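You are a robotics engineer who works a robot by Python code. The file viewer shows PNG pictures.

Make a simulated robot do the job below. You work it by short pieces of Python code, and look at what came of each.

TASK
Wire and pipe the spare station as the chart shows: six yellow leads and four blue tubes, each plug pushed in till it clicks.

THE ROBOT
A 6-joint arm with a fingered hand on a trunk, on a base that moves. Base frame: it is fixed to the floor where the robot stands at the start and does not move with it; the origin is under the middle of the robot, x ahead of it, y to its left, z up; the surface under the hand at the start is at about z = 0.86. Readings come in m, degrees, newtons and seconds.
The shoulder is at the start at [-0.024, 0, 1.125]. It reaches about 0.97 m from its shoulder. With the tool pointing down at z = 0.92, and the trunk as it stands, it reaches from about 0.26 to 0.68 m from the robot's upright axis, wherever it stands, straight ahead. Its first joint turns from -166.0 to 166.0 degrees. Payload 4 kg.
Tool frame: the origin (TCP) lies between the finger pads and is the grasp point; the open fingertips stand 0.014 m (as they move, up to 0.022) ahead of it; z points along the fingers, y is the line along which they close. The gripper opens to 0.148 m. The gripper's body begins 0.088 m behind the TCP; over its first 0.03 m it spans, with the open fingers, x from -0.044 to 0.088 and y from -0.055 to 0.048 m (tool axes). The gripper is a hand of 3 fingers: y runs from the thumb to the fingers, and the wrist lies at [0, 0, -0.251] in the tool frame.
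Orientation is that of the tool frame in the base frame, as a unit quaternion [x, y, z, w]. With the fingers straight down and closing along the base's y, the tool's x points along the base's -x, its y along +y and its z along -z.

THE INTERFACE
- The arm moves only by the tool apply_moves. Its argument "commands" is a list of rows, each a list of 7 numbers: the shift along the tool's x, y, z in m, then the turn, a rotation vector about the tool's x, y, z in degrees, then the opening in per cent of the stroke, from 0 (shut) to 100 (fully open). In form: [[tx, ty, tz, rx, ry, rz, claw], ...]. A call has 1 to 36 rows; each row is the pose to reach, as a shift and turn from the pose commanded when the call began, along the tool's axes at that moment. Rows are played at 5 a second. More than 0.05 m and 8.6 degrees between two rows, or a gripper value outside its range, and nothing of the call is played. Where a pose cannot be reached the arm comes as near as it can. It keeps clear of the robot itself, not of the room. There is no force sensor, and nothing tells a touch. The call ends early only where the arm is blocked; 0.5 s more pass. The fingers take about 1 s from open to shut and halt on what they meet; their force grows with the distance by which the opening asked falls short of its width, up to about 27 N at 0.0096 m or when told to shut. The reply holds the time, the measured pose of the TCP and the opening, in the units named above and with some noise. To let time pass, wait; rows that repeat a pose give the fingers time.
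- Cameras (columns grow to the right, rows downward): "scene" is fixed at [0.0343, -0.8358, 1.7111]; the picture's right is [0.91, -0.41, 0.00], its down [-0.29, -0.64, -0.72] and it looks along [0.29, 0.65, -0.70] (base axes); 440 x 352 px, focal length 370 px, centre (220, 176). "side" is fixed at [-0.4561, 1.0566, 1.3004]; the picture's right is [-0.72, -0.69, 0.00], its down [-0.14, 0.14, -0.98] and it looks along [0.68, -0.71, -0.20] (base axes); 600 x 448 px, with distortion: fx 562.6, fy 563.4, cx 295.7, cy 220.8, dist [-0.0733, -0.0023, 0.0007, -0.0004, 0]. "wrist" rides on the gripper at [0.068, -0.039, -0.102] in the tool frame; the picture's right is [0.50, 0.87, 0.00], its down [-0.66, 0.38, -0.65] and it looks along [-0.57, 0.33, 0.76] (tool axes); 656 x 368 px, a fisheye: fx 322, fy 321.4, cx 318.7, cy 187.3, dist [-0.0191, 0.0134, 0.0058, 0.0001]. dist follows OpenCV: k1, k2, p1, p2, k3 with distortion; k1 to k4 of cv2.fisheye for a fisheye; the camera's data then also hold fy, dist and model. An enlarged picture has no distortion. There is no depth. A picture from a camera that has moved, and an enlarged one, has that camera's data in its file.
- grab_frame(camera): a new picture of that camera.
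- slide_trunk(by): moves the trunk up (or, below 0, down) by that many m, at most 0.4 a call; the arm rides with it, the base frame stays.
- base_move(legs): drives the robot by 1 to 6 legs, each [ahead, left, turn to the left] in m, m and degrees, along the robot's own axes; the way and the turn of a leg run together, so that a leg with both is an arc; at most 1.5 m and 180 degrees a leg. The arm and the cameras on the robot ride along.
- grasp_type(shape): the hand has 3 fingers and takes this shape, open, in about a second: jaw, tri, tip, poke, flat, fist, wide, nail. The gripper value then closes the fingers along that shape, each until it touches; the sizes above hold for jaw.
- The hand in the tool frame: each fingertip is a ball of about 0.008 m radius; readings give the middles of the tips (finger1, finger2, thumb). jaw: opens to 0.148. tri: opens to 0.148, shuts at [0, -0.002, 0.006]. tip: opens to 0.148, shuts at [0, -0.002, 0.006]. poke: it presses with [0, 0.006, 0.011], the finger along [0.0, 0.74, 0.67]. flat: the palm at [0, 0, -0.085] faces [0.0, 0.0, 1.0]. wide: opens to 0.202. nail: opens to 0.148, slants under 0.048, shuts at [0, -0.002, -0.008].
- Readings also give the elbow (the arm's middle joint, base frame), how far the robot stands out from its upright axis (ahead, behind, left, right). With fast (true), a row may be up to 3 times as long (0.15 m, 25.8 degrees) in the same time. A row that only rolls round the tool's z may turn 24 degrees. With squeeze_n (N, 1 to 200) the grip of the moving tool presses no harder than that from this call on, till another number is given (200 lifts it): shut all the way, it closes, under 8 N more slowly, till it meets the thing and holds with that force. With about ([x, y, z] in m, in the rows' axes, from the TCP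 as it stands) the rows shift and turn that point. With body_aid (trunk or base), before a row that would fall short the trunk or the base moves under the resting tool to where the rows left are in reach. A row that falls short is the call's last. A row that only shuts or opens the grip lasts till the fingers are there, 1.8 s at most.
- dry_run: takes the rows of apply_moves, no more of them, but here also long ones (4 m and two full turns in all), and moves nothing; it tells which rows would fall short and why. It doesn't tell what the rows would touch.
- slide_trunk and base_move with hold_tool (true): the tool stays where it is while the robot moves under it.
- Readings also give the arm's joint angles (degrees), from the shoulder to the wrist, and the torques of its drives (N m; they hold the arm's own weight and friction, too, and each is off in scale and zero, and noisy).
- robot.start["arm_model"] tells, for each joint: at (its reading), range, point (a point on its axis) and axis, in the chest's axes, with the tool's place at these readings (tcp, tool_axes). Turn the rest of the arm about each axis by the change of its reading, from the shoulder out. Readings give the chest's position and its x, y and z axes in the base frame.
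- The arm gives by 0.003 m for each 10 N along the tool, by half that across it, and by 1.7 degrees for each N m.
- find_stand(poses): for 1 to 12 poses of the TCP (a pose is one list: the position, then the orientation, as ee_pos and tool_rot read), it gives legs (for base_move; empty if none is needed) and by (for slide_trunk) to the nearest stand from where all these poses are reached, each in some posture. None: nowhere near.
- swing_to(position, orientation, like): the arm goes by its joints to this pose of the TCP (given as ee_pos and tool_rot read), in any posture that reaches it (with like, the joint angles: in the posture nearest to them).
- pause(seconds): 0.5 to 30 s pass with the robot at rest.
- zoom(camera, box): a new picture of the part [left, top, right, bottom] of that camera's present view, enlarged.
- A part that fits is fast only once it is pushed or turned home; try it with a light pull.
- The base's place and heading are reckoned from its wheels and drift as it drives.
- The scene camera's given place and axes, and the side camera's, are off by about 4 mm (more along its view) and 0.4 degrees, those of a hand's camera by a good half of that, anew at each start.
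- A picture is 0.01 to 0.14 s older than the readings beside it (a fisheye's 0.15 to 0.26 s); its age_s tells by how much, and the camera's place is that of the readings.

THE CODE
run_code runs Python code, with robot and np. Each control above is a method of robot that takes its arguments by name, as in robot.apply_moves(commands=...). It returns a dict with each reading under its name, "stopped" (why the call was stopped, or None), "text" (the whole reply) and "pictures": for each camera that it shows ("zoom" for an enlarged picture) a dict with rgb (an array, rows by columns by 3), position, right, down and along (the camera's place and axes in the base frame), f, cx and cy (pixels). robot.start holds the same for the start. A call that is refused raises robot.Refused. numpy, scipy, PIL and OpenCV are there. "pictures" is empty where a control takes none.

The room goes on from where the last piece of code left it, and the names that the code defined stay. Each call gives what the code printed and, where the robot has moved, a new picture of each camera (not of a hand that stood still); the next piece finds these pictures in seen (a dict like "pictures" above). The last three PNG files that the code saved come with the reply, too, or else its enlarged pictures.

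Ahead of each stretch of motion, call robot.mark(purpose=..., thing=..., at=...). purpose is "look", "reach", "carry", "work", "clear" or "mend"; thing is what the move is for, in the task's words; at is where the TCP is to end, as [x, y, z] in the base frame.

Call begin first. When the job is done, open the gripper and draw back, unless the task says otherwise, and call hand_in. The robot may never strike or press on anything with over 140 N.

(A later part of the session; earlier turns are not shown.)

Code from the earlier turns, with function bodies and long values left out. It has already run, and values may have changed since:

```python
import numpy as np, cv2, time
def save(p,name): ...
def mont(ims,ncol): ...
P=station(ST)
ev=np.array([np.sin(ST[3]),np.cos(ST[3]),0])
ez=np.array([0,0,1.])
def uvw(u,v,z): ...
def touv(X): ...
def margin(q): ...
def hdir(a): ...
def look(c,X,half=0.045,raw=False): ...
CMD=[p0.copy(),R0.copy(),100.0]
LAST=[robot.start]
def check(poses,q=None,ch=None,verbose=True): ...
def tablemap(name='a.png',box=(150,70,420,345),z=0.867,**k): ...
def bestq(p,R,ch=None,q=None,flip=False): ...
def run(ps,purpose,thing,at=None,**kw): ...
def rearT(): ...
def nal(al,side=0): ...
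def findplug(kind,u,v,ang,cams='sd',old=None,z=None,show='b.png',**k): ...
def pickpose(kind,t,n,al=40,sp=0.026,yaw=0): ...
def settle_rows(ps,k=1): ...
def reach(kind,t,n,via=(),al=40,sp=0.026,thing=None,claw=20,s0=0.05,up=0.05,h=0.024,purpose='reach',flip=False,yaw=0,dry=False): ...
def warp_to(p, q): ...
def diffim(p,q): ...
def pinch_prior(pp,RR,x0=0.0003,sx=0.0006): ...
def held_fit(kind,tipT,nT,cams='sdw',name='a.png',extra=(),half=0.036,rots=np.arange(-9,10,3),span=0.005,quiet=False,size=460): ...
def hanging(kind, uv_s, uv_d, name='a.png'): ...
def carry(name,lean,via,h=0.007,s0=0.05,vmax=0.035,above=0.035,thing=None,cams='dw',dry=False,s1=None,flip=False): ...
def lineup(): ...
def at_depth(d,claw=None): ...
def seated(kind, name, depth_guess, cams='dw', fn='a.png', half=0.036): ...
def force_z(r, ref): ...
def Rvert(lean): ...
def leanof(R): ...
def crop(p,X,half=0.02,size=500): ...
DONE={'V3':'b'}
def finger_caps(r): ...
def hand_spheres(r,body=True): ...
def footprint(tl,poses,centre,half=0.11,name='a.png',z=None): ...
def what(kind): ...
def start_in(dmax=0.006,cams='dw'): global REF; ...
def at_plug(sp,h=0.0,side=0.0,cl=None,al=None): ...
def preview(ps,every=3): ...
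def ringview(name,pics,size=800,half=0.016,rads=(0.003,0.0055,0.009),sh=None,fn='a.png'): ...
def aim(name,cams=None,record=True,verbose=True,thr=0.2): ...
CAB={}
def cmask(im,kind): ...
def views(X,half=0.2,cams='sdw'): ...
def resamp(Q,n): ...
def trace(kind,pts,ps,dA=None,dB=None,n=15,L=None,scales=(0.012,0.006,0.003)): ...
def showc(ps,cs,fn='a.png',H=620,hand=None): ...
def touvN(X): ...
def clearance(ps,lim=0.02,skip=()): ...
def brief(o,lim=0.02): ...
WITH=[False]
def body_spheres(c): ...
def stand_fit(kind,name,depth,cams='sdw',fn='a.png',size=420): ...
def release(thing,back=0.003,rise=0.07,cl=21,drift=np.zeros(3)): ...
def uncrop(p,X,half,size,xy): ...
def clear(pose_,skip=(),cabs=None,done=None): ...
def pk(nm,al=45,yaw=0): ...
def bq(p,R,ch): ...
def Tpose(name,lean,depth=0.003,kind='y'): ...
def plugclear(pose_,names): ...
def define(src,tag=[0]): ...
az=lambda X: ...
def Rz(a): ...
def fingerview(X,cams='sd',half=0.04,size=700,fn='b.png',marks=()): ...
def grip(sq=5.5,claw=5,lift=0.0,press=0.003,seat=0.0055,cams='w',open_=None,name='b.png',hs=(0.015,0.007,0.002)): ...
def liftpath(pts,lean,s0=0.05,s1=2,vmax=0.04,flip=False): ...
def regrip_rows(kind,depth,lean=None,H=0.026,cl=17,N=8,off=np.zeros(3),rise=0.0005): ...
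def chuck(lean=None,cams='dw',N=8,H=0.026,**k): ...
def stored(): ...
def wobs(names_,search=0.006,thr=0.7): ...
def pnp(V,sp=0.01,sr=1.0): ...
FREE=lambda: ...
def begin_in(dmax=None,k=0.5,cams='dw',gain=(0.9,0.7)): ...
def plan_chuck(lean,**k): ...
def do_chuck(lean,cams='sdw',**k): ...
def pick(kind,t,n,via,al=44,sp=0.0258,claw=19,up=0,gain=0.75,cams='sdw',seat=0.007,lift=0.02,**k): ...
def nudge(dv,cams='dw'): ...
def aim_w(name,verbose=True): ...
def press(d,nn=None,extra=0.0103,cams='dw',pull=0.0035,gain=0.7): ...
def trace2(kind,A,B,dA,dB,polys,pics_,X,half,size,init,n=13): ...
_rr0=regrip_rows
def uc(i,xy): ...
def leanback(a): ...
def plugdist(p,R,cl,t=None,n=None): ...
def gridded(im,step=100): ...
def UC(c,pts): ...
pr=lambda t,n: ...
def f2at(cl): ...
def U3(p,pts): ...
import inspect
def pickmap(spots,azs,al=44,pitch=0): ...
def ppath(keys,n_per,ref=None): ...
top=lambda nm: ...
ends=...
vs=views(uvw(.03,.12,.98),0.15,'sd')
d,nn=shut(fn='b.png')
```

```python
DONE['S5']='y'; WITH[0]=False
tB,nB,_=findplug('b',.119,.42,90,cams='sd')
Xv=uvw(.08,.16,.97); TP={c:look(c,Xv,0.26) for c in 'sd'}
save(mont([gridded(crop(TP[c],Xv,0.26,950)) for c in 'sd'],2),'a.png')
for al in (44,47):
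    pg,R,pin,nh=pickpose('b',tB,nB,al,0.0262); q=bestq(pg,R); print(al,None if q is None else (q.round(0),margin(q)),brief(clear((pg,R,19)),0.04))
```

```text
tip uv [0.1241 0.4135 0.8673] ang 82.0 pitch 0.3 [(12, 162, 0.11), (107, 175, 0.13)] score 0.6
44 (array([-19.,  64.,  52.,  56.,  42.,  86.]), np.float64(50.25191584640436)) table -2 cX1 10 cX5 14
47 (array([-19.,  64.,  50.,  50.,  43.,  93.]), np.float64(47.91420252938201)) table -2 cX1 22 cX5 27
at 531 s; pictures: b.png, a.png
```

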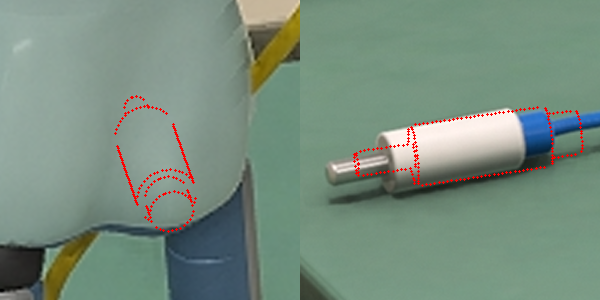

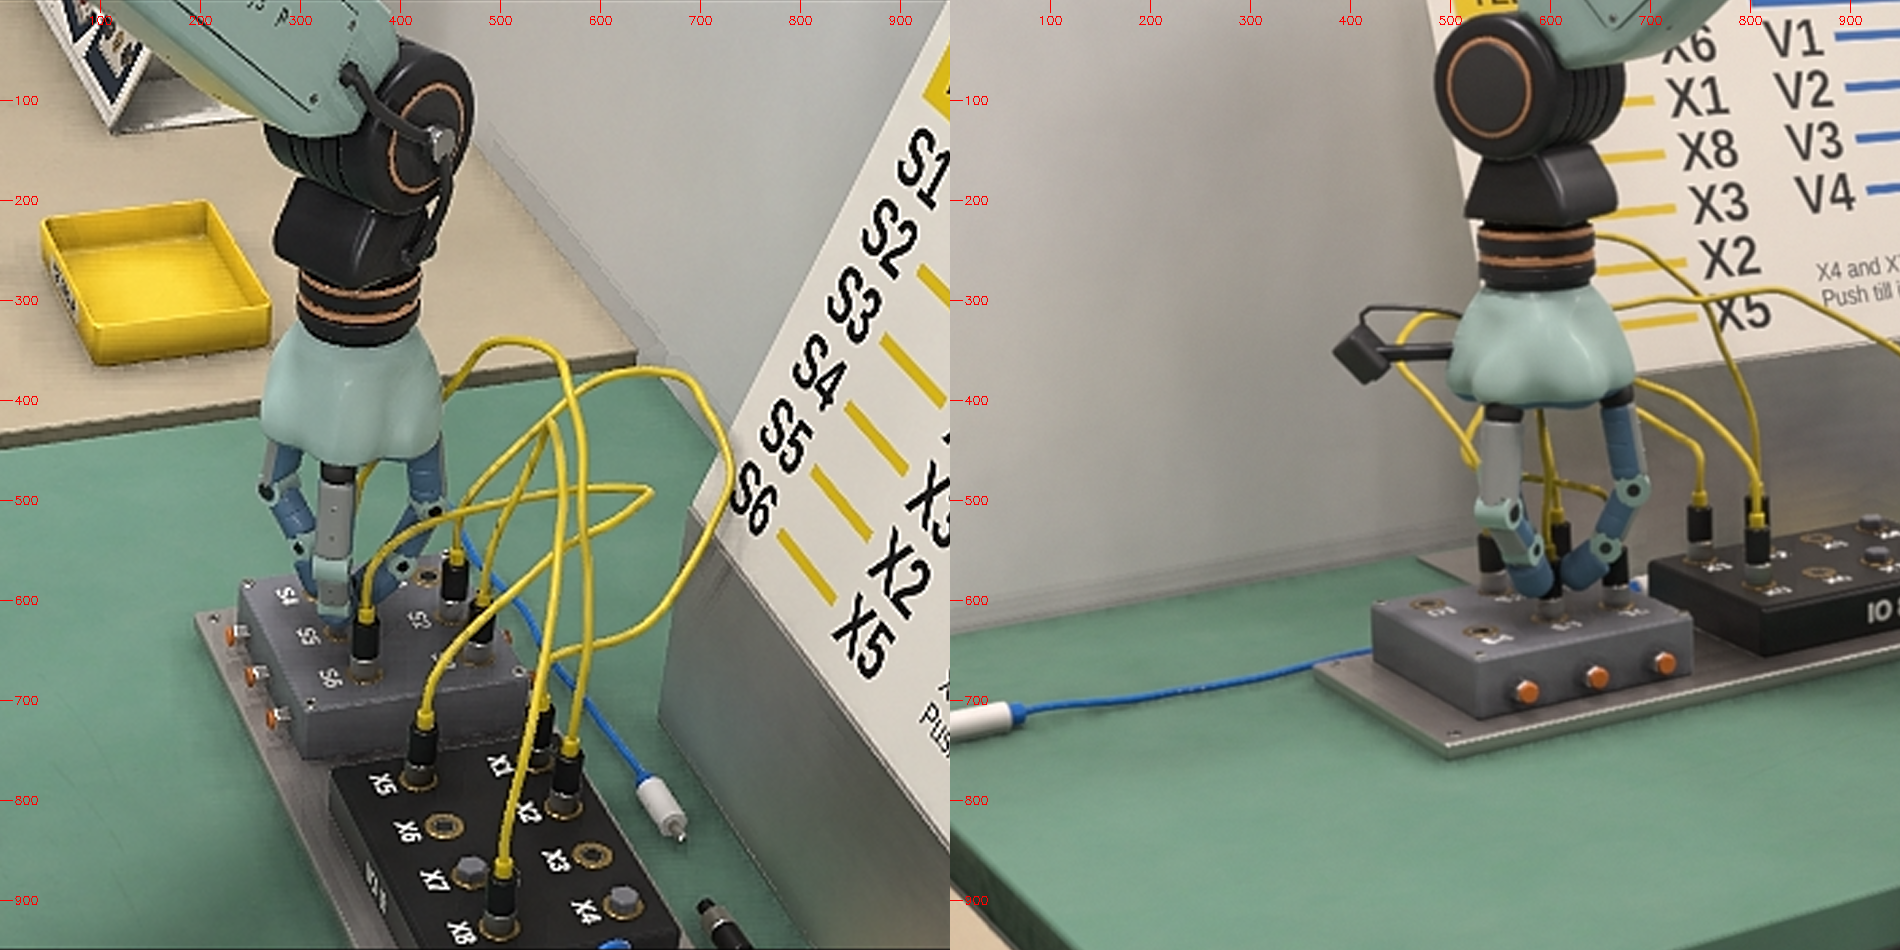

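```python
p,R=CMD[0].copy(),CMD[1].copy(); a=hdir(120)
ps=[(p-ez*0.002,R,19),(p-ez*0.001,R,19),(p+ez*0.012+a*0.002,R,19),(p+ez*0.026+a*0.016,R,19),(p+ez*0.034+a*0.042,R,19),(p+ez*0.038+a*0.055+ev*0.018,R,19),(p+ez*0.039+a*0.058+ev*0.034,R,19)]
r=run(ps,'clear','yellow lead plug in S5')
Xv=uvw(.05,.08,.98); TP={c:look(c,Xv,0.24) for c in 'sd'}
save(mont([gridded(crop(TP[c],Xv,0.24,950)) for c in 'sd'],2),'a.png')
tB,nB,_=findplug('b',.119,.42,90,cams='sd')
```

```text
rows 7 margin 57 maxstep 3 err 0.0000 q end [-27.  34.  83.  -4.  56.  95.] min|q6| 49
t 533.5 stop None uvz [-0.0299  0.2143  0.9767] err(world mm) [ 0.3 -0.7  2.4] rot [0.  0.  0.1] gap 0.029
  tips [[19.2, 11.2, 5.9], [-20.5, 11.8, 6.7], [-0.5, -22.1, 6.1]] q [-26.7, 33.6, 0.0, 83.2, -4.1, 56.6, 94.9] tq [-1.42, -20.44, -0.43, -6.68, 0.02, -0.02, 0.01]
tip uv [0.1191 0.4212 0.8676] ang 91.3 pitch 0.1 [(161, 163, 0.01), (172, 173, 0.09)] score 4.7
at 533 s; pictures: scene, wrist, side, a.png, b.png
```

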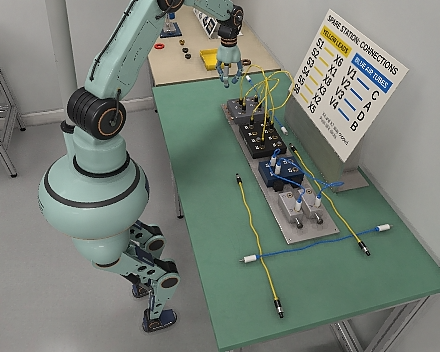

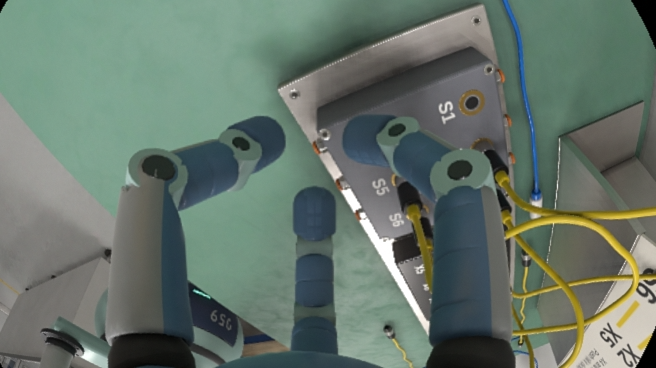

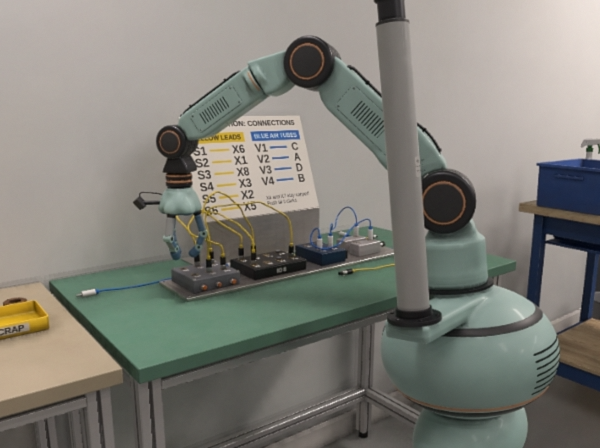

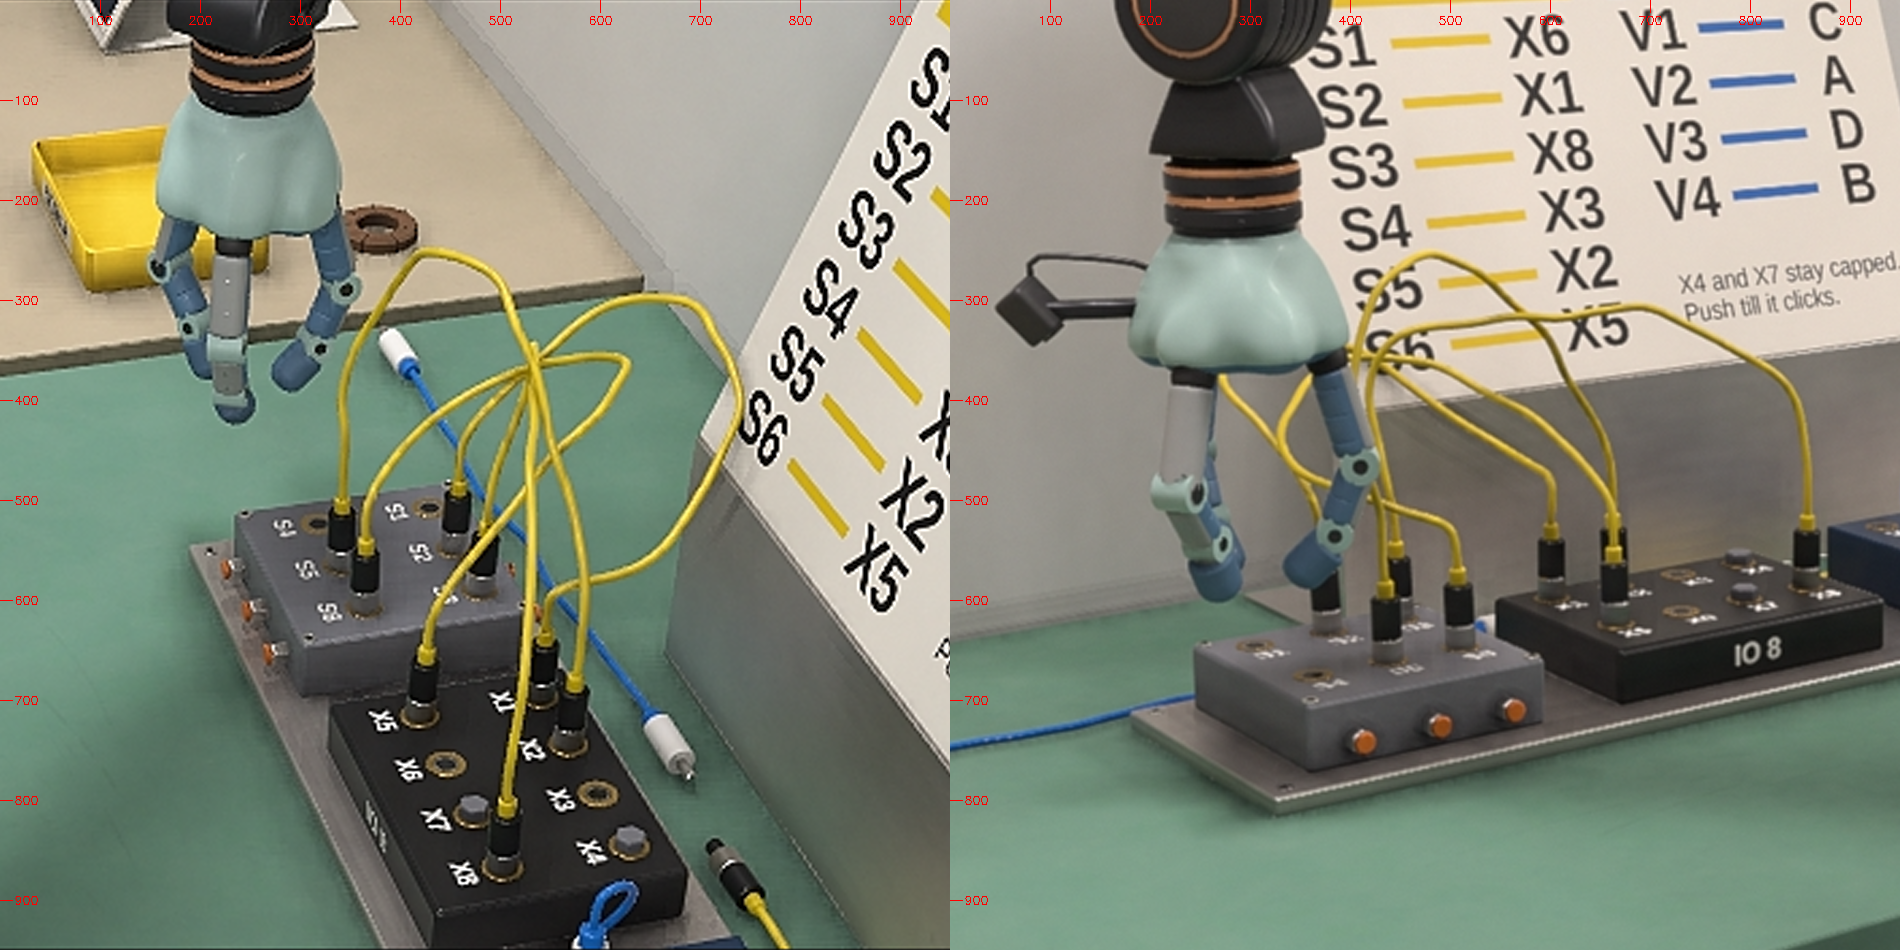

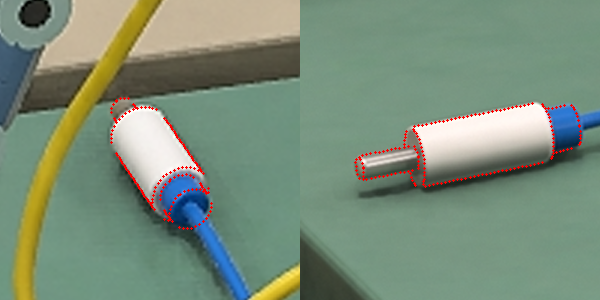

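```python
pl={'S5':dict(s=[[(344,440),(347,380),(365,325),(395,280),(420,253),(460,258),(495,280),(520,330),(540,390),(560,460),(580,540),(585,600),(578,670)]],
              d=[[(432,520),(420,440),(407,360),(418,310),(450,270),(483,255),(520,275),(570,318),(605,350),(635,400),(657,450),(663,500)]]),
    'S3':dict(s=[[(497,470),(515,410),(533,345),(535,400),(533,470),(530,560),(525,640),(518,720),(508,790)]],
              d=[[(438,490),(425,430),(422,385),(435,350),(470,328),(520,320),(600,317),(660,308),(700,308),(760,338),(820,378),(848,420),(856,500)]]),
    'X5':dict(s=[[(372,490),(395,448),(440,408),(500,378),(560,358),(610,355),(628,365),(605,400),(560,450),(520,500),(470,560),(438,600),(428,645)]],
              d=[[(500,530),(470,512),(380,484),(345,465),(330,438),(340,400),(360,372),(410,355),(460,360),(520,385),(580,420),(630,470),(660,520)]])}
ends['S5']=('S5','X2',[uvw(0,.13,1.02),uvw(.03,.09,1.09),uvw(.05,.02,1.07),uvw(.06,-.03,1.0)]); ends['S3']=('S3','X8',[uvw(.07,.10,1.0),uvw(.07,.06,1.05),uvw(.04,-.02,1.05),uvw(.0,-.1,1.01)])
define('''
def retrace(pl,half,kind='y'):
    for k in pl:
        a,b,init=ends[k]; C=trace2(kind,P[a]+ez*0.04,P[b]+ez*0.04,ez,ez,pl[k],TP,Xv,half,950,init,n=15); CAB[k]=C
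        print(k,'len %.3f'%np.linalg.norm(np.diff(C,axis=0),axis=1).sum(),touvN(C[::11]).round(3).tolist())
    showc([TP['s'],TP['d']],[CAB[k] for k in pl],'a.png',H=600)
''')
retrace(pl,0.24)
via=[uvw(0.0,.30,.965)]
ps=reach('b',tB,nB,via=via,al=45,sp=0.0262,claw=19,up=0,dry=True); clearance(ps,0.04)
```

```text
S5 len 0.399 [[0.0, 0.13, 0.945], [-0.001, 0.133, 0.994], [0.011, 0.136, 1.041], [0.023, 0.115, 1.082], [0.045, 0.076, 1.092], [0.055, 0.036, 1.065], [0.059, -0.002, 1.034], [0.064, -0.029, 0.993], [0.062, -0.04, 0.945]]
S3 len 0.397 [[0.062, 0.09, 0.945], [0.071, 0.094, 0.993], [0.076, 0.088, 1.039], [0.061, 0.045, 1.053], [0.043, -0.001, 1.053], [0.027, -0.047, 1.054], [0.012, -0.086, 1.028], [0.003, -0.117, 0.992], [-0.0, -0.12, 0.945]]
X5 len 0.405 [[0.0, 0.09, 0.945], [0.016, 0.114, 0.975], [0.058, 0.138, 0.986], [0.101, 0.133, 1.006], [0.129, 0.098, 1.025], [0.105, 0.057, 1.028], [0.065, 0.03, 1.011], [0.027, 0.01, 0.984], [0.0, 0.0, 0.945]]
q [-18.  69.  37.  47.  56.  91.]
rows 11 margin 35 maxstep 10 err 0.0000 q end [-18.  69.  37.  47.  56.  91.] min|q6| 55
clear mm(row): cX1 23(10) table 23(10)
at 533 s; pictures: a.png
```

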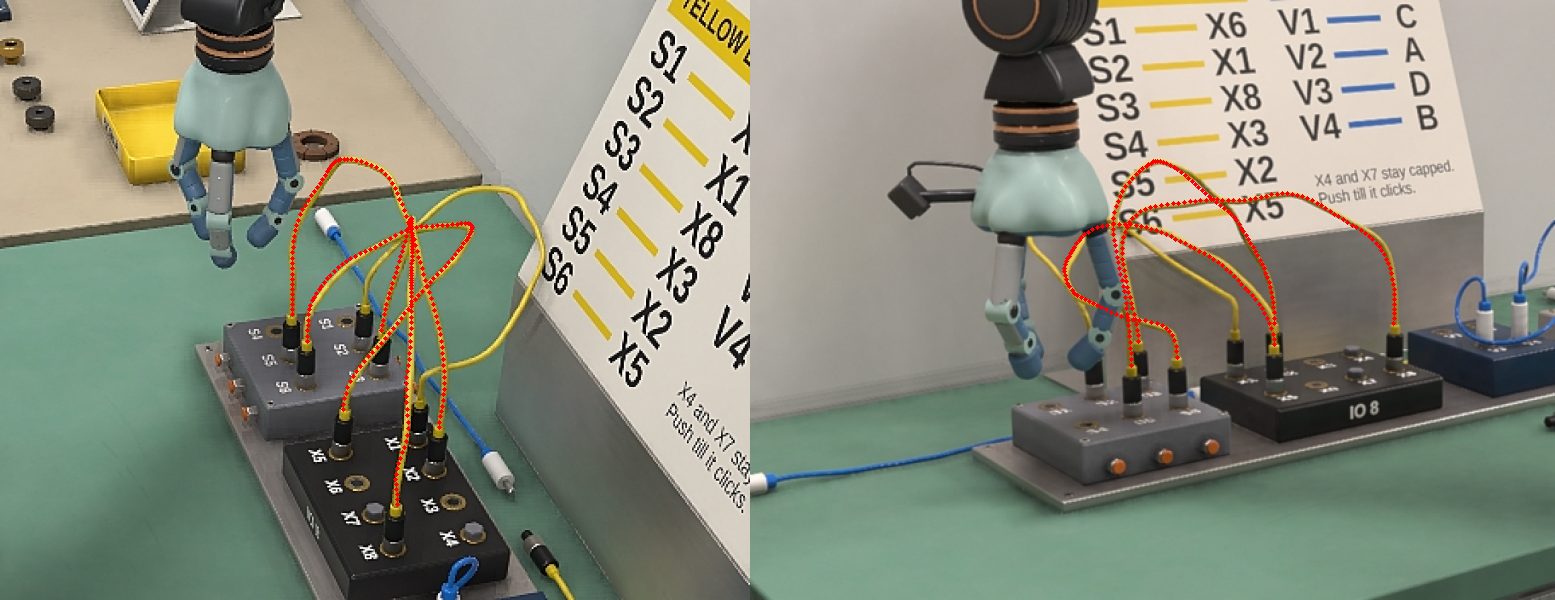

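```python
define('''
def armclear(ps,lim=0.04):
    ok,qs,_=check(ps,verbose=False); ch=chest(LAST[0]); best={}
    for i,q in enumerate(qs):
        p,R,a,pt=fk(q,ch,True); W=p+R@[0,0,-0.251]; E=pt[2]+a[2]*((W-pt[2])@a[2]); s=np.linspace(0,1,15); X=W+(E-W)*s[:,None]; rad=0.052+0.018*s
        for k,C in CAB.items():
            v=(np.linalg.norm(X[:,None]-C[None],axis=2)-rad[:,None]).min()
            if k not in best or v<best[k][0]: best[k]=(v,i)
    print('forearm mm(row):',' '.join('%s %.0f(%d)'%(k,v*1000,i) for k,(v,i) in sorted(best.items(),key=lambda x:x[1][0]) if v<lim),'| last elbow',touv(E).round(3),'wrist',touv(W).round(3))
''')
for al in (45,47,49):
    ps=reach('b',tB,nB,via=via,al=al,sp=0.0262,claw=19,up=0,dry=True); pg,R,pin,nh=pickpose('b',tB,nB,al,0.0262); armclear(ps+[(pg-ez*0.003,R,19)])
print(LAST[0]['elbow'] if 'elbow' in LAST[0] else LAST[0].keys())
```

```text
q [-18.  69.  37.  47.  56.  91.]
rows 11 margin 35 maxstep 10 err 0.0000 q end [-18.  69.  37.  47.  56.  91.] min|q6| 55
forearm mm(row): S5 -26(11) X1 18(11) X5 28(11) S3 36(11) | last elbow [-0.17   0.05   1.155] wrist [0.124 0.206 1.055]
q [-18.  69.  35.  44.  56.  95.]
rows 10 margin 33 maxstep 11 err 0.0000 q end [-18.  69.  35.  44.  56.  95.] min|q6| 55
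forearm mm(row): S5 -20(10) X1 26(10) X5 35(10) | last elbow [-0.171  0.053  1.152] wrist [0.124 0.212 1.061]
q [-19.  70.  32.  41.  58.  98.]
rows 10 margin 30 maxstep 11 err 0.0000 q end [-19.  70.  32.  41.  58.  98.] min|q6| 55
forearm mm(row): S5 -14(10) X1 34(10) | last elbow [-0.173  0.056  1.147] wrist [0.124 0.219 1.067]
[0.3216, 0.1883, 1.3862]
at 533 s; pictures: none, as the robot has not moved
```

```python
print({k:touv(v).round(4).tolist() for k,v in P.items() if k[0] in 'VABCD'})
define('''
def leanmap(name,kind,leans=range(0,360,15),skip=()):
    row=[]
    for L_ in leans:
        p,R=Tpose(name,L_,kind=kind); q=bestq(p,R)
        if q is None: continue
        o=clear((p,R,6),skip=skip); hard={k:v for k,v in o.items() if k[0]!='c' or k in('chart','cyl')}; soft={k:v for k,v in o.items() if k not in hard}
        h=sorted(hard.items(),key=lambda x:x[1])[:2]; s=min(soft.items(),key=lambda x:x[1])
        row.append('%d(m%.0f q6 %.0f): %s %.0f, %s %.0f | %s %.0f'%(L_,margin(q),q[4],h[0][0],h[0][1]*1e3,h[1][0],h[1][1]*1e3,s[0],s[1]*1e3))
    print(name,'\\n  '.join(row))
''')
WITH[0]=False
for nm in ('V1','C','V2','A'): leanmap(nm,'b')
Xv=uvw(.0,-.36,.9); TP={c:look(c,Xv,0.3) for c in 'sd'}
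showc([TP['s'],TP['d']],[CAB['V3'],CAB['V4']],'a.png',H=750); _=tablemap('b.png')
```

```text
{'V1': [0.062, -0.22, 0.9065], 'V2': [0.062, -0.26, 0.9065], 'V3': [-0.0, -0.22, 0.9065], 'V4': [-0.0, -0.26, 0.9065], 'A': [0.062, -0.362, 0.9065], 'B': [0.062, -0.418, 0.9065], 'C': [0.0, -0.362, 0.9065], 'D': [-0.0, -0.418, 0.9065]}
V1 45(m17 q6 98): chart -39, stand -18 | cV3 21
  60(m29 q6 86): chart -34, stand -18 | cV3 16
  75(m41 q6 74): chart -26, stand -18 | cV3 14
  90(m44 q6 62): stand -1, chart -1 | cV3 12
  105(m45 q6 51): V 13, pV3 24 | cS3 2
  120(m38 q6 39): V 13, pX8 25 | cS3 -2
  135(m30 q6 29): V 13, pV3 27 | cS3 4
  150(m23 q6 21): V 13, pV3 14 | cS3 -8
  180(m18 q6 20): pV3 -15, V 13 | cV3 -5
  195(m26 q6 28): pV3 -1, pV4 5 | cV3 6
  210(m33 q6 37): pV4 -13, V 13 | cV4 -8
  225(m41 q6 47): pV4 -2, V 13 | cV4 2
  240(m43 q6 57): V 13, pV4 17 | cV4 -2
  255(m41 q6 68): V 13, pV3 24 | cV4 -10
  270(m35 q6 80): V 13, pV3 23 | cV4 -1
  285(m24 q6 91): V 13, pV3 26 | cV4 16
  300(m11 q6 104): chart -1, stand 11 | cV4 21
C 15(m9 q6 106): chart -24, cyl 13 | cV4 -3
  30(m21 q6 94): chart -7, stand 5 | cV3 -4
  45(m32 q6 83): stand 2, chart 2 | cV4 -10
  60(m40 q6 71): cyl 13, stand 14 | cV3 -10
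  75(m43 q6 59): cyl 13, pV4 17 | cV4 -8
  90(m44 q6 48): pV4 8, cyl 13 | cV3 -6
  105(m35 q6 37): cyl 13, pV4 17 | cV3 -5
  120(m27 q6 28): cyl 13, pV3 29 | cV3 -3
  135(m16 q6 21): cyl 13, pD 30 | cV3 -0
  165(m19 q6 23): cyl 13, pD 21 | cV3 5
  180(m23 q6 30): cyl 13, pD 18 | cV3 9
  195(m30 q6 39): cyl 13, pD 19 | cV3 7
  210(m38 q6 48): cyl 13, pD 22 | cV3 1
  225(m40 q6 58): cyl 13, pD 23 | cV3 -4
  240(m38 q6 69): pD 11, cyl 13 | cV3 -6
  255(m35 q6 79): pD -2, cyl 13 | cV3 -7
  270(m25 q6 90): pD -16, cyl 13 | cV3 -7
  285(m15 q6 100): pD -2, cyl 13 | cV3 -5
V2 45(m18 q6 97): chart -39, stand -18 | cV4 27
  60(m31 q6 84): chart -34, stand -18 | cV3 28
  75(m43 q6 71): chart -26, stand -18 | cV4 23
  90(m46 q6 59): stand -1, chart -1 | cV4 16
  105(m47 q6 48): V 13, pV4 24 | cV4 9
  120(m38 q6 36): V 13, pV3 17 | cV3 -2
  135(m30 q6 26): pV3 -2, V 13 | cV3 -6
  150(m18 q6 19): pV3 -13, V 13 | cV3 -8
  180(m25 q6 22): pV4 -15, V 13 | cV4 -5
  195(m29 q6 30): pV4 -1, V 13 | cV4 6
  210(m36 q6 40): V 13, pV4 14 | cV3 3
  225(m44 q6 50): V 13, sol 21 | cV3 3
  240(m43 q6 61): V 13, sol 20 | cV3 5
  255(m41 q6 72): V 13, sol 20 | cV4 -2
  270(m31 q6 84): V 13, sol 20 | cV4 -9
  285(m19 q6 96): V 13, sol 20 | cV4 -4
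  300(m5 q6 110): chart 10, stand 11 | cV4 -0
A 45(m20 q6 95): chart -39, stand -18 | cV4 -6
  60(m35 q6 80): chart -34, stand -18 | cV4 -7
  75(m49 q6 66): chart -26, stand -18 | cV4 -10
  90(m52 q6 53): stand -1, chart -1 | cV4 -8
  105(m48 q6 40): cyl 13, V 28 | cV4 -2
  120(m39 q6 29): cyl 13, pV4 24 | cV4 -7
  135(m33 q6 18): cyl 13, pB 30 | cV3 3
  165(m25 q6 17): cyl 13, pB 21 | cV3 -7
  180(m34 q6 26): cyl 13, pB 18 | cV3 -1
  195(m40 q6 36): cyl 13, pB 19 | cV3 4
  210(m49 q6 47): pD 1, cyl 13 | cV4 3
  225(m48 q6 59): pD -7, cyl 13 | cV3 -9
  240(m44 q6 71): pD 8, pB 11 | cV4 6
  255(m32 q6 83): pB -2, cyl 13 | cV4 5
  270(m17 q6 98): pB -16, cyl 13 | cV4 -4
at 533 s; pictures: a.png, b.png
```

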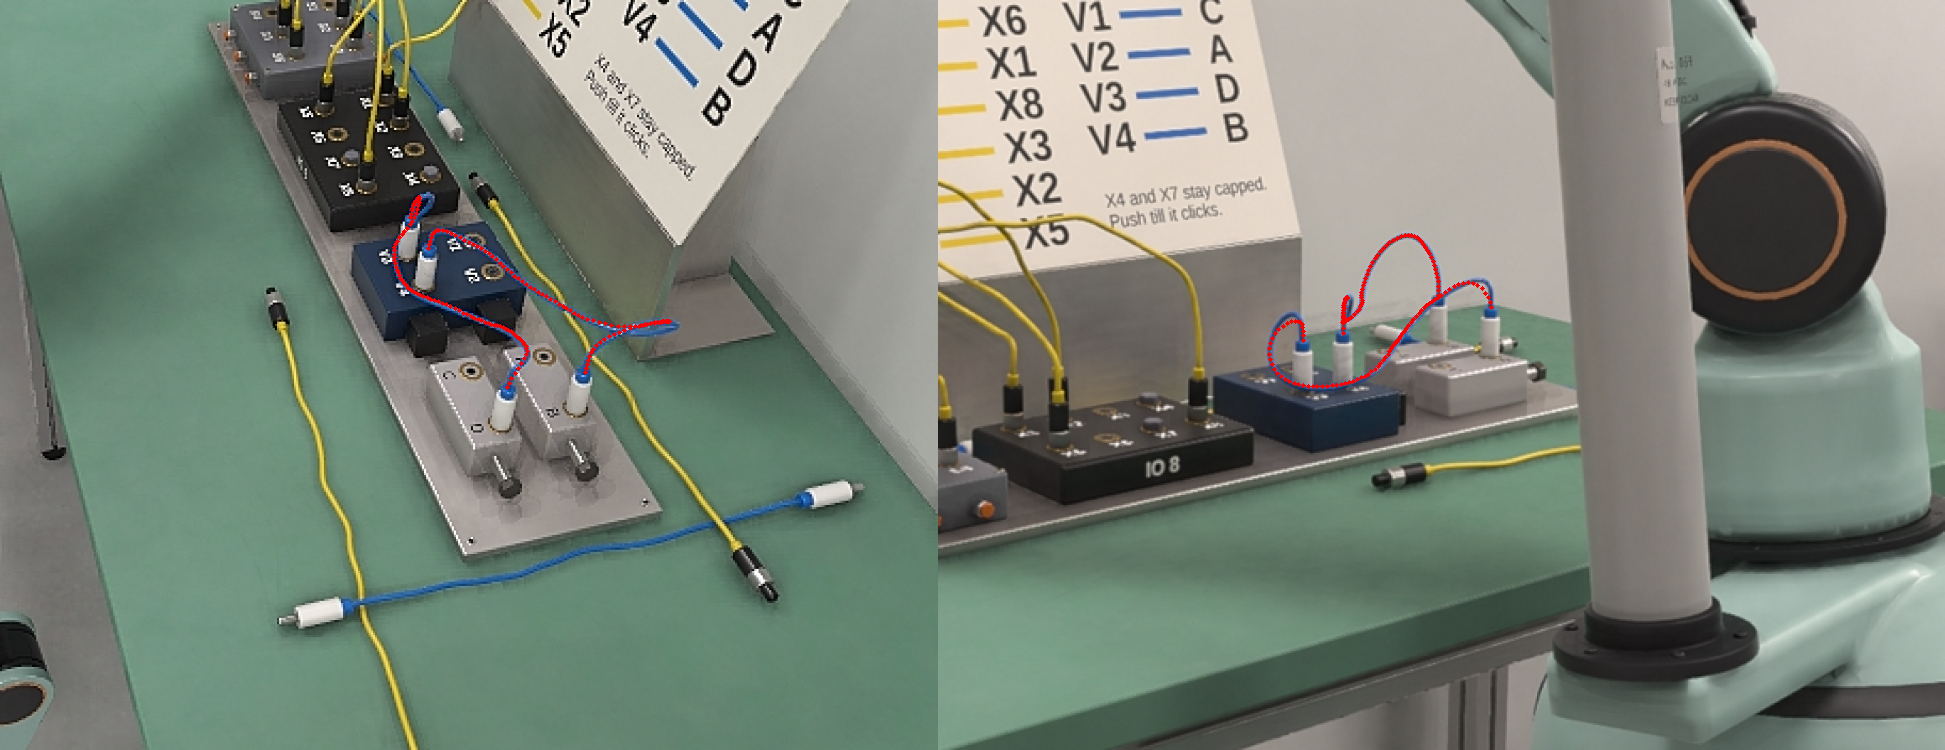

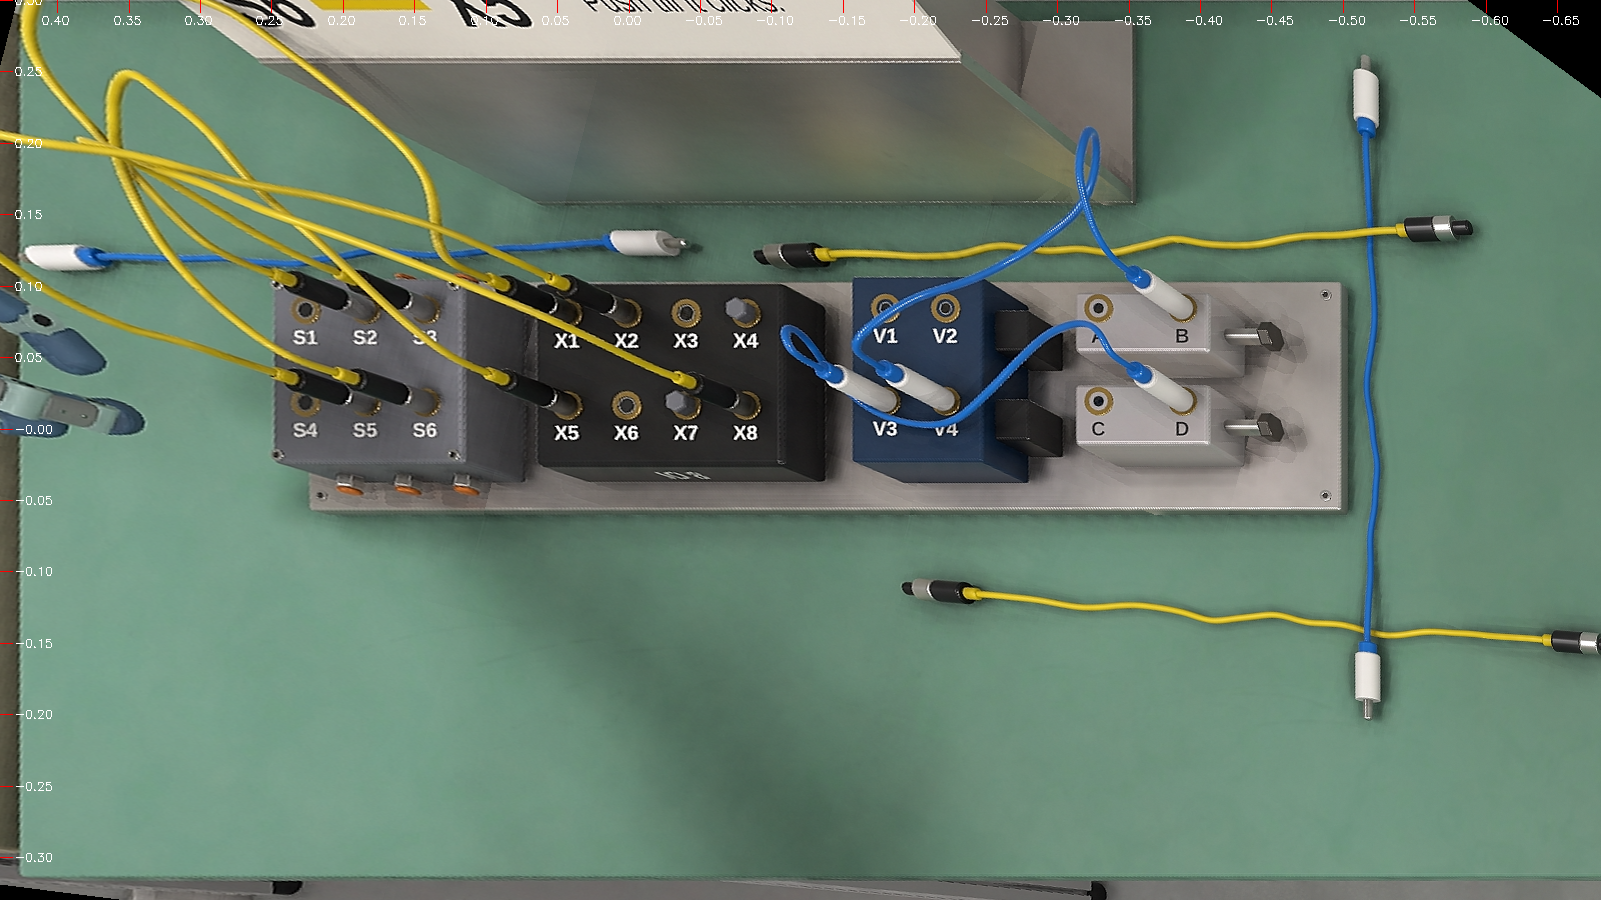

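```python
define('''
def pickmap(spots,azs,al=44,kind='y'):
    for (u,v) in spots:
        row=[]
        for a in azs:
            n=hdir(a); t=uvw(u,v,0.867)+n*(0.026+NOSE[kind]); pg,R,pin,nh=pickpose(kind,t,n,al,0.026); q=bestq(pg,R)
            if q is None: row.append('%d:--'%a); continue
            o=clear((pg,R,19)); o.pop('table'); k=min(o,key=o.get); row.append('%d:%s%.0f(m%.0f)'%(a,k,o[k]*1000,margin(q)))
        print((u,v),' '.join(row))
''')
pickmap([(-.15,-.02),(-.17,-.05),(-.19,-.08),(-.16,-.09),(-.2,-.13),(-.17,-.14),(-.21,-.2),(-.2,-.28)],range(100,211,10),kind='b')
p_,R_=Tpose('V1',277,kind='b'); print(bestq(p_,R_).round(0))
for cl in (240,255,270,285,300):
    R_=Rvert(cl); p_=P['V1']+ez*(0.0245+0.005); q_=bestq(p_,R_); print(cl,q_.round(0),brief(clear((p_,R_,19)),0.03))
```

```text
(-0.15, -0.02) 100:plate37(m22) 110:plate32(m27) 120:plate28(m32) 130:cS317(m37) 140:cS3-7(m41) 150:cS3-26(m43) 160:cS3-43(m40) 170:cS3-59(m38) 180:cS3-55(m36) 190:cS3-42(m35) 200:cS5-23(m35) 210:cS5-10(m36)
(-0.17, -0.05) 100:plate55(m19) 110:plate50(m24) 120:plate46(m29) 130:plate44(m34) 140:cS321(m38) 150:cS3-3(m41) 160:cS3-24(m42) 170:cS3-40(m40) 180:cS3-46(m39) 190:cS3-34(m39) 200:cS3-16(m39) 210:cS37(m40)
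(-0.19, -0.08) 100:plate74(m18) 110:plate69(m22) 120:plate65(m27) 130:cV359(m31) 140:cV349(m34) 150:cS325(m37) 160:cS30(m40) 170:cS3-19(m41) 180:cS3-28(m42) 190:cS3-24(m42) 200:cS3-7(m42) 210:cS315(m40)
(-0.16, -0.09) 100:plate46(m24) 110:plate40(m28) 120:plate37(m33) 130:plate35(m37) 140:plate35(m41) 150:cS323(m42) 160:cS31(m40) 170:cS3-19(m39) 180:cS3-38(m38) 190:cS3-53(m38) 200:cS3-39(m39) 210:cS3-17(m40)
(-0.2, -0.13) 100:plate84(m20) 110:plate78(m24) 120:plate75(m28) 130:cV461(m32) 140:cV448(m35) 150:cV343(m37) 160:cS339(m39) 170:cS314(m39) 180:cS3-6(m40) 190:cS3-16(m39) 200:cS3-10(m38) 210:cS38(m36)
(-0.17, -0.14) 100:plate55(m26) 110:plate50(m30) 120:plate46(m35) 130:cV442(m38) 140:cV431(m41) 150:cV432(m42) 160:cV332(m40) 170:cS316(m40) 180:cS3-7(m40) 190:cS3-27(m40) 200:cS3-35(m42) 210:cS3-23(m42)
(-0.21, -0.2) 100:plate94(m26) 110:plate88(m30) 120:plate84(m33) 130:plate82(m36) 140:cV463(m38) 150:cV444(m39) 160:cV435(m40) 170:cV437(m40) 180:cV339(m39) 190:cS324(m38) 200:cS310(m35) 210:cS311(m33)
(-0.2, -0.28) 100:plate84(m38) 110:plate78(m41) 120:plate75(m41) 130:cV369(m39) 140:cV355(m38) 150:cV351(m38) 160:cV454(m39) 170:cV436(m40) 180:cV427(m42) 190:cV429(m43) 200:cV337(m40) 210:cS344(m36)
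[  34.   52.   65.   39.   85. -136.]
240 [ 20.  36.  86.   3.  51. -72.] cV4 13 V 15 cV3 19 pV4 30
255 [ 20.  36.  86.   3.  51. -87.] cV3 10 V 15 cV4 18 pV3 28
270 [  20.   36.   86.    3.   51. -102.] cV3 1 V 15 pV3 18 cV4 25
285 [  20.   36.   86.    3.   51. -117.] cV3 -2 pV3 10 V 15
300 [  20.   36.   86.    3.   51. -132.] cV3 0 pV3 7 V 15 pV4 30
at 533 s; pictures: none, as the robot has not moved
```

```python
out=pick('b',tB,nB,via,al=46,sp=0.0262,claw=19,seat=0.007,cams='dw',yaw=-3)
```

```text
q [-19.  66.  41.  47.  52.  93.]
rows 11 margin 39 maxstep 8 err 0.0000 q end [-19.  66.  41.  47.  52.  93.] min|q6| 52
t 536.0 stop None uvz [0.121  0.3789 0.904 ] err(world mm) [ 1.  -0.6 -0.4] rot [ 0.22 -0.05  0.26] gap 0.029
  tips [[19.2, 11.2, 5.9], [-20.5, 11.8, 6.7], [-0.5, -22.1, 6.1]] q [-18.4, 66.3, 0.0, 41.4, 47.5, 51.8, 92.3] tq [-1.67, -26.76, -0.22, -7.38, 0.76, -0.05, -0.07]
hand camera: shift uvz [-1.1  0.3  0.9] ang 91.0 [(114, 121, 0.04)] score 4.7
rows 7 margin 37 maxstep 1 err 0.0000 q end [-19.  70.  39.  48.  50.  92.] min|q6| 50
t 538.2 stop None uvz [0.1185 0.3839 0.8755] err(world mm) [-0.7  0.5  1.4] rot [ 0.17  0.07 -0.08] gap 0.0218
  tips [[12.7, 5.3, 3.7], [-13.6, 5.1, 3.8], [-0.2, -14.7, 2.9]] q [-18.7, 69.3, 0.0, 40.3, 48.5, 49.9, 91.2] tq [-1.9, -25.2, -0.05, -6.65, 0.4, -0.01, 0.04]
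table force [-0.4 -0.4  2.1]
t 539.5 stop None uvz [0.118  0.3833 0.9001] err(world mm) [-1.3  0.  -1. ] rot [ 0.18  0.17 -0.04] gap 0.0211
  tips [[13.4, 5.9, 3.6], [-13.6, 5.1, 3.8], [-0.2, -14.7, 2.9]] q [-18.8, 66.3, 0.0, 41.9, 47.7, 50.8, 92.6] tq [-1.12, -26.24, 0.04, -7.2, 0.64, 0.05, 0.08]
tip [ -2.1 -22.9  32.8] alpha 45.9 side -3.2 tilt 90.0 sp 27.6 off [ 0.2 -1.6 -1.6] [(124, 127, 0.05), (111, 115, 0.03)] score [3.6, 3.8] shifts [[0.5, 0.4, 0.3], [-0.0, 0.0, 0.0]]
at 540 s; pictures: scene, wrist, side, a.png, b.png
```

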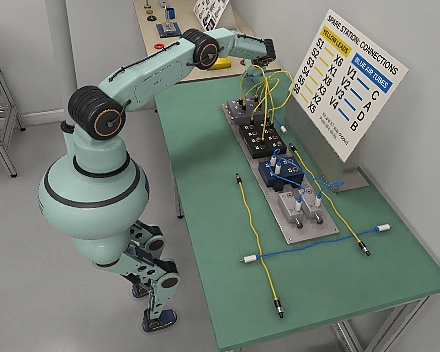

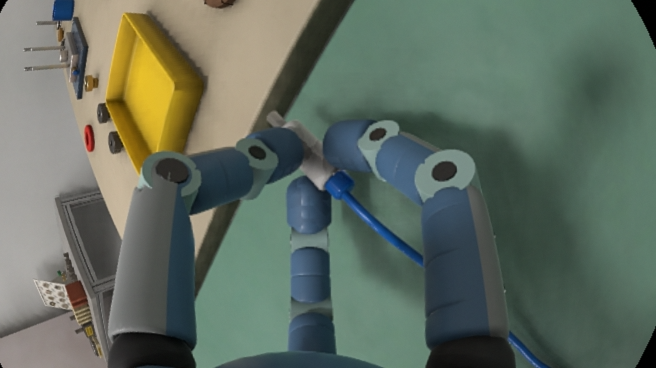

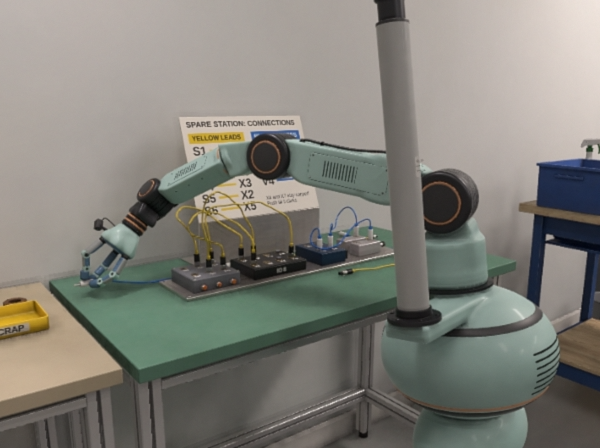

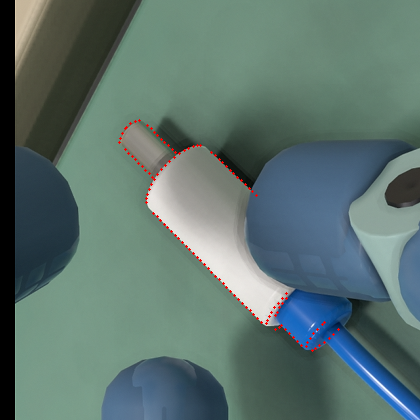

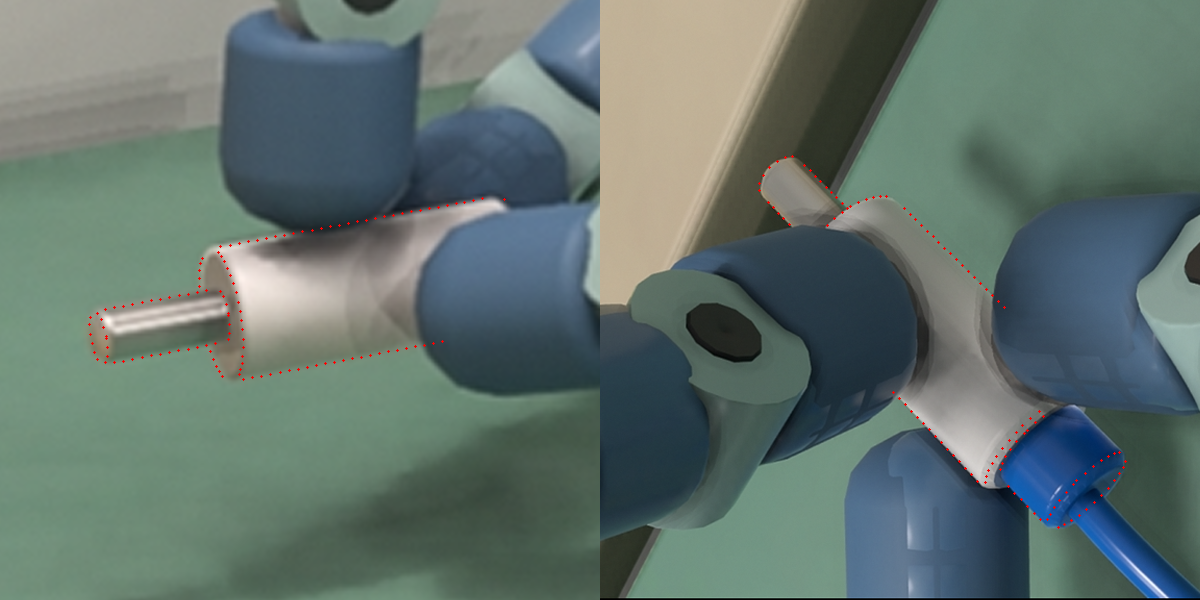

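```python
from scipy.spatial.transform import RotationSpline
define('''
def kpath(keys,ref=np.zeros(3),vmax=0.04,wmax=7.6,claw=None,jmax=13,start=None):
    st=tuple(start or CMD); pts=np.array([st[0]+st[1]@ref]+[k[0] for k in keys]); Rs=Rot.from_matrix(np.array([st[1]]+[k[1] for k in keys]))
    dl=np.maximum(np.linalg.norm(np.diff(pts,axis=0),axis=1)/vmax,np.degrees((Rs[1:]*Rs[:-1].inv()).magnitude())/wmax); L=np.r_[0,np.cumsum(dl)]; L/=L[-1]
    fp=PchipInterpolator(L,pts); fr=RotationSpline(L,Rs); ss=np.linspace(0,1,200); Q=[(fp(s)-fr(s).as_matrix()@ref,fr(s).as_matrix(),0) for s in ss]; _,qs,_=check(Q,verbose=False)
    c=np.r_[0,np.cumsum([max(np.linalg.norm(Q[i+1][0]-Q[i][0])/vmax,np.degrees(Rot.from_matrix(Q[i+1][1]@Q[i][1].T).magnitude())/wmax,np.abs(qs[i+1]-qs[i]).max()/jmax,1e-9) for i in range(199)])]
    n=int(np.ceil(c[-1]+1.4)); w=np.ones(n); w[0]=0.5; w[-1]=0.3; w[-2]=min(w[-2],0.75); out=[]
    for cc in np.cumsum(w)/w.sum()*c[-1]:
        s=float(np.interp(cc,c,ss)); R=fr(s).as_matrix(); out.append((fp(s)-R@ref,R,st[2] if claw is None else claw))
    return out
''')
keys=[(uvw(.116,.362,1.02),Rhand(86,44,263)),(uvw(.10,.335,1.155),Rhand(86,42,254)),(uvw(.02,.30,1.235),Rhand(112,27,238)),(uvw(-.10,.22,1.255),Rhand(175,18,205)),(uvw(-.165,.06,1.255),Rhand(240,22,235)),(uvw(-.172,-.085,1.245),Rhand(285,33,285))]
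ps=kpath(keys,ref=rearT()); ok,qs,_=check(ps); clearance(ps); armclear(ps); preview(ps,4); print(qs[::4].round(0))
```

```text
rows 38 margin 20 maxstep 13 err 0.0000 q end [  28.   -6.  105.   30.   95. -128.] min|q6| 51
clear mm(row): 
forearm mm(row): S5 12(0) | last elbow [-0.457 -0.112  1.498] wrist [-0.133 -0.227  1.444]
0 tip [0.119 0.423 0.913] nose az 91 pitch -0 hand lean 267/44 low 0.902 cam [0.19  0.334 1.029]
4 tip [0.116 0.408 1.069] nose az 87 pitch -0 hand lean 260/44 low 1.058 cam [0.174 0.315 1.189]
8 tip [0.067 0.372 1.192] nose az 91 pitch -12 hand lean 249/36 low 1.186 cam [0.106 0.312 1.338]
12 tip [-0.01   0.334  1.211] nose az 107 pitch -33 hand lean 232/24 low 1.217 cam [0.006 0.336 1.372]
16 tip [-0.076  0.285  1.21 ] nose az 131 pitch -50 hand lean 213/19 low 1.227 cam [-0.093  0.33   1.365]
20 tip [-0.128  0.223  1.209] nose az 169 pitch -60 hand lean 205/18 low 1.228 cam [-0.183  0.281  1.351]
24 tip [-0.159  0.141  1.207] nose az -149 pitch -63 hand lean 209/19 low 1.227 cam [-0.25   0.178  1.338]
28 tip [-0.171  0.057  1.207] nose az -115 pitch -65 hand lean 228/21 low 1.226 cam [-0.276  0.049  1.331]
32 tip [-0.172 -0.009  1.203] nose az -93 pitch -69 hand lean 255/25 low 1.222 cam [-0.265 -0.067  1.323]
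36 tip [-0.167 -0.089  1.194] nose az -64 pitch -76 hand lean 283/32 low 1.212 cam [-0.219 -0.196  1.304]
37 tip [-0.166 -0.096  1.193] nose az -61 pitch -77 hand lean 285/33 low 1.211 cam [-0.214 -0.206  1.302]
[[ -19.   64.   43.   47.   51.   94.]
 [ -20.   47.   52.   41.   52.  104.]
 [ -24.   31.   56.   20.   58.  110.]
 [ -32.   21.   63.    1.   65.  100.]
 [ -37.   13.   75.   -9.   68.   80.]
 [ -39.    3.   88.  -12.   67.   54.]
 [ -34.  -10.  103.  -10.   63.   19.]
 [ -17.  -20.  112.    7.   61.  -30.]
 [   8.  -20.  113.   26.   73.  -81.]
 [  27.   -7.  106.   31.   93. -125.]]
at 540 s; pictures: none, as the robot has not moved
```

```python
ps=kpath(keys,ref=rearT(),vmax=0.043,wmax=8.2,jmax=14); print(len(ps))
r=run(ps,'carry','blue tube plug to V1')
Xv=uvw(-.12,0.0,1.05); vs=views(Xv,0.3,'sd'); showc(vs,[],'a.png',H=750)
```

```text
35
rows 35 margin 20 maxstep 14 err 0.0000 q end [  28.   -6.  105.   30.   95. -128.] min|q6| 51
t 546.9 stop None uvz [-0.1694 -0.0956  1.234 ] err(world mm) [-1.  -0.6  0.9] rot [ 0.03 -0.1  -0.22] gap 0.021
  tips [[13.6, 5.8, 5.3], [-13.6, 5.1, 3.8], [-0.2, -14.7, 2.9]] q [28.7, -6.2, 0.0, 104.9, 30.3, 94.6, -127.7] tq [-0.73, -8.99, 0.46, -6.77, 0.39, 0.47, 0.09]
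at 547 s; pictures: scene, wrist, side, a.png
```

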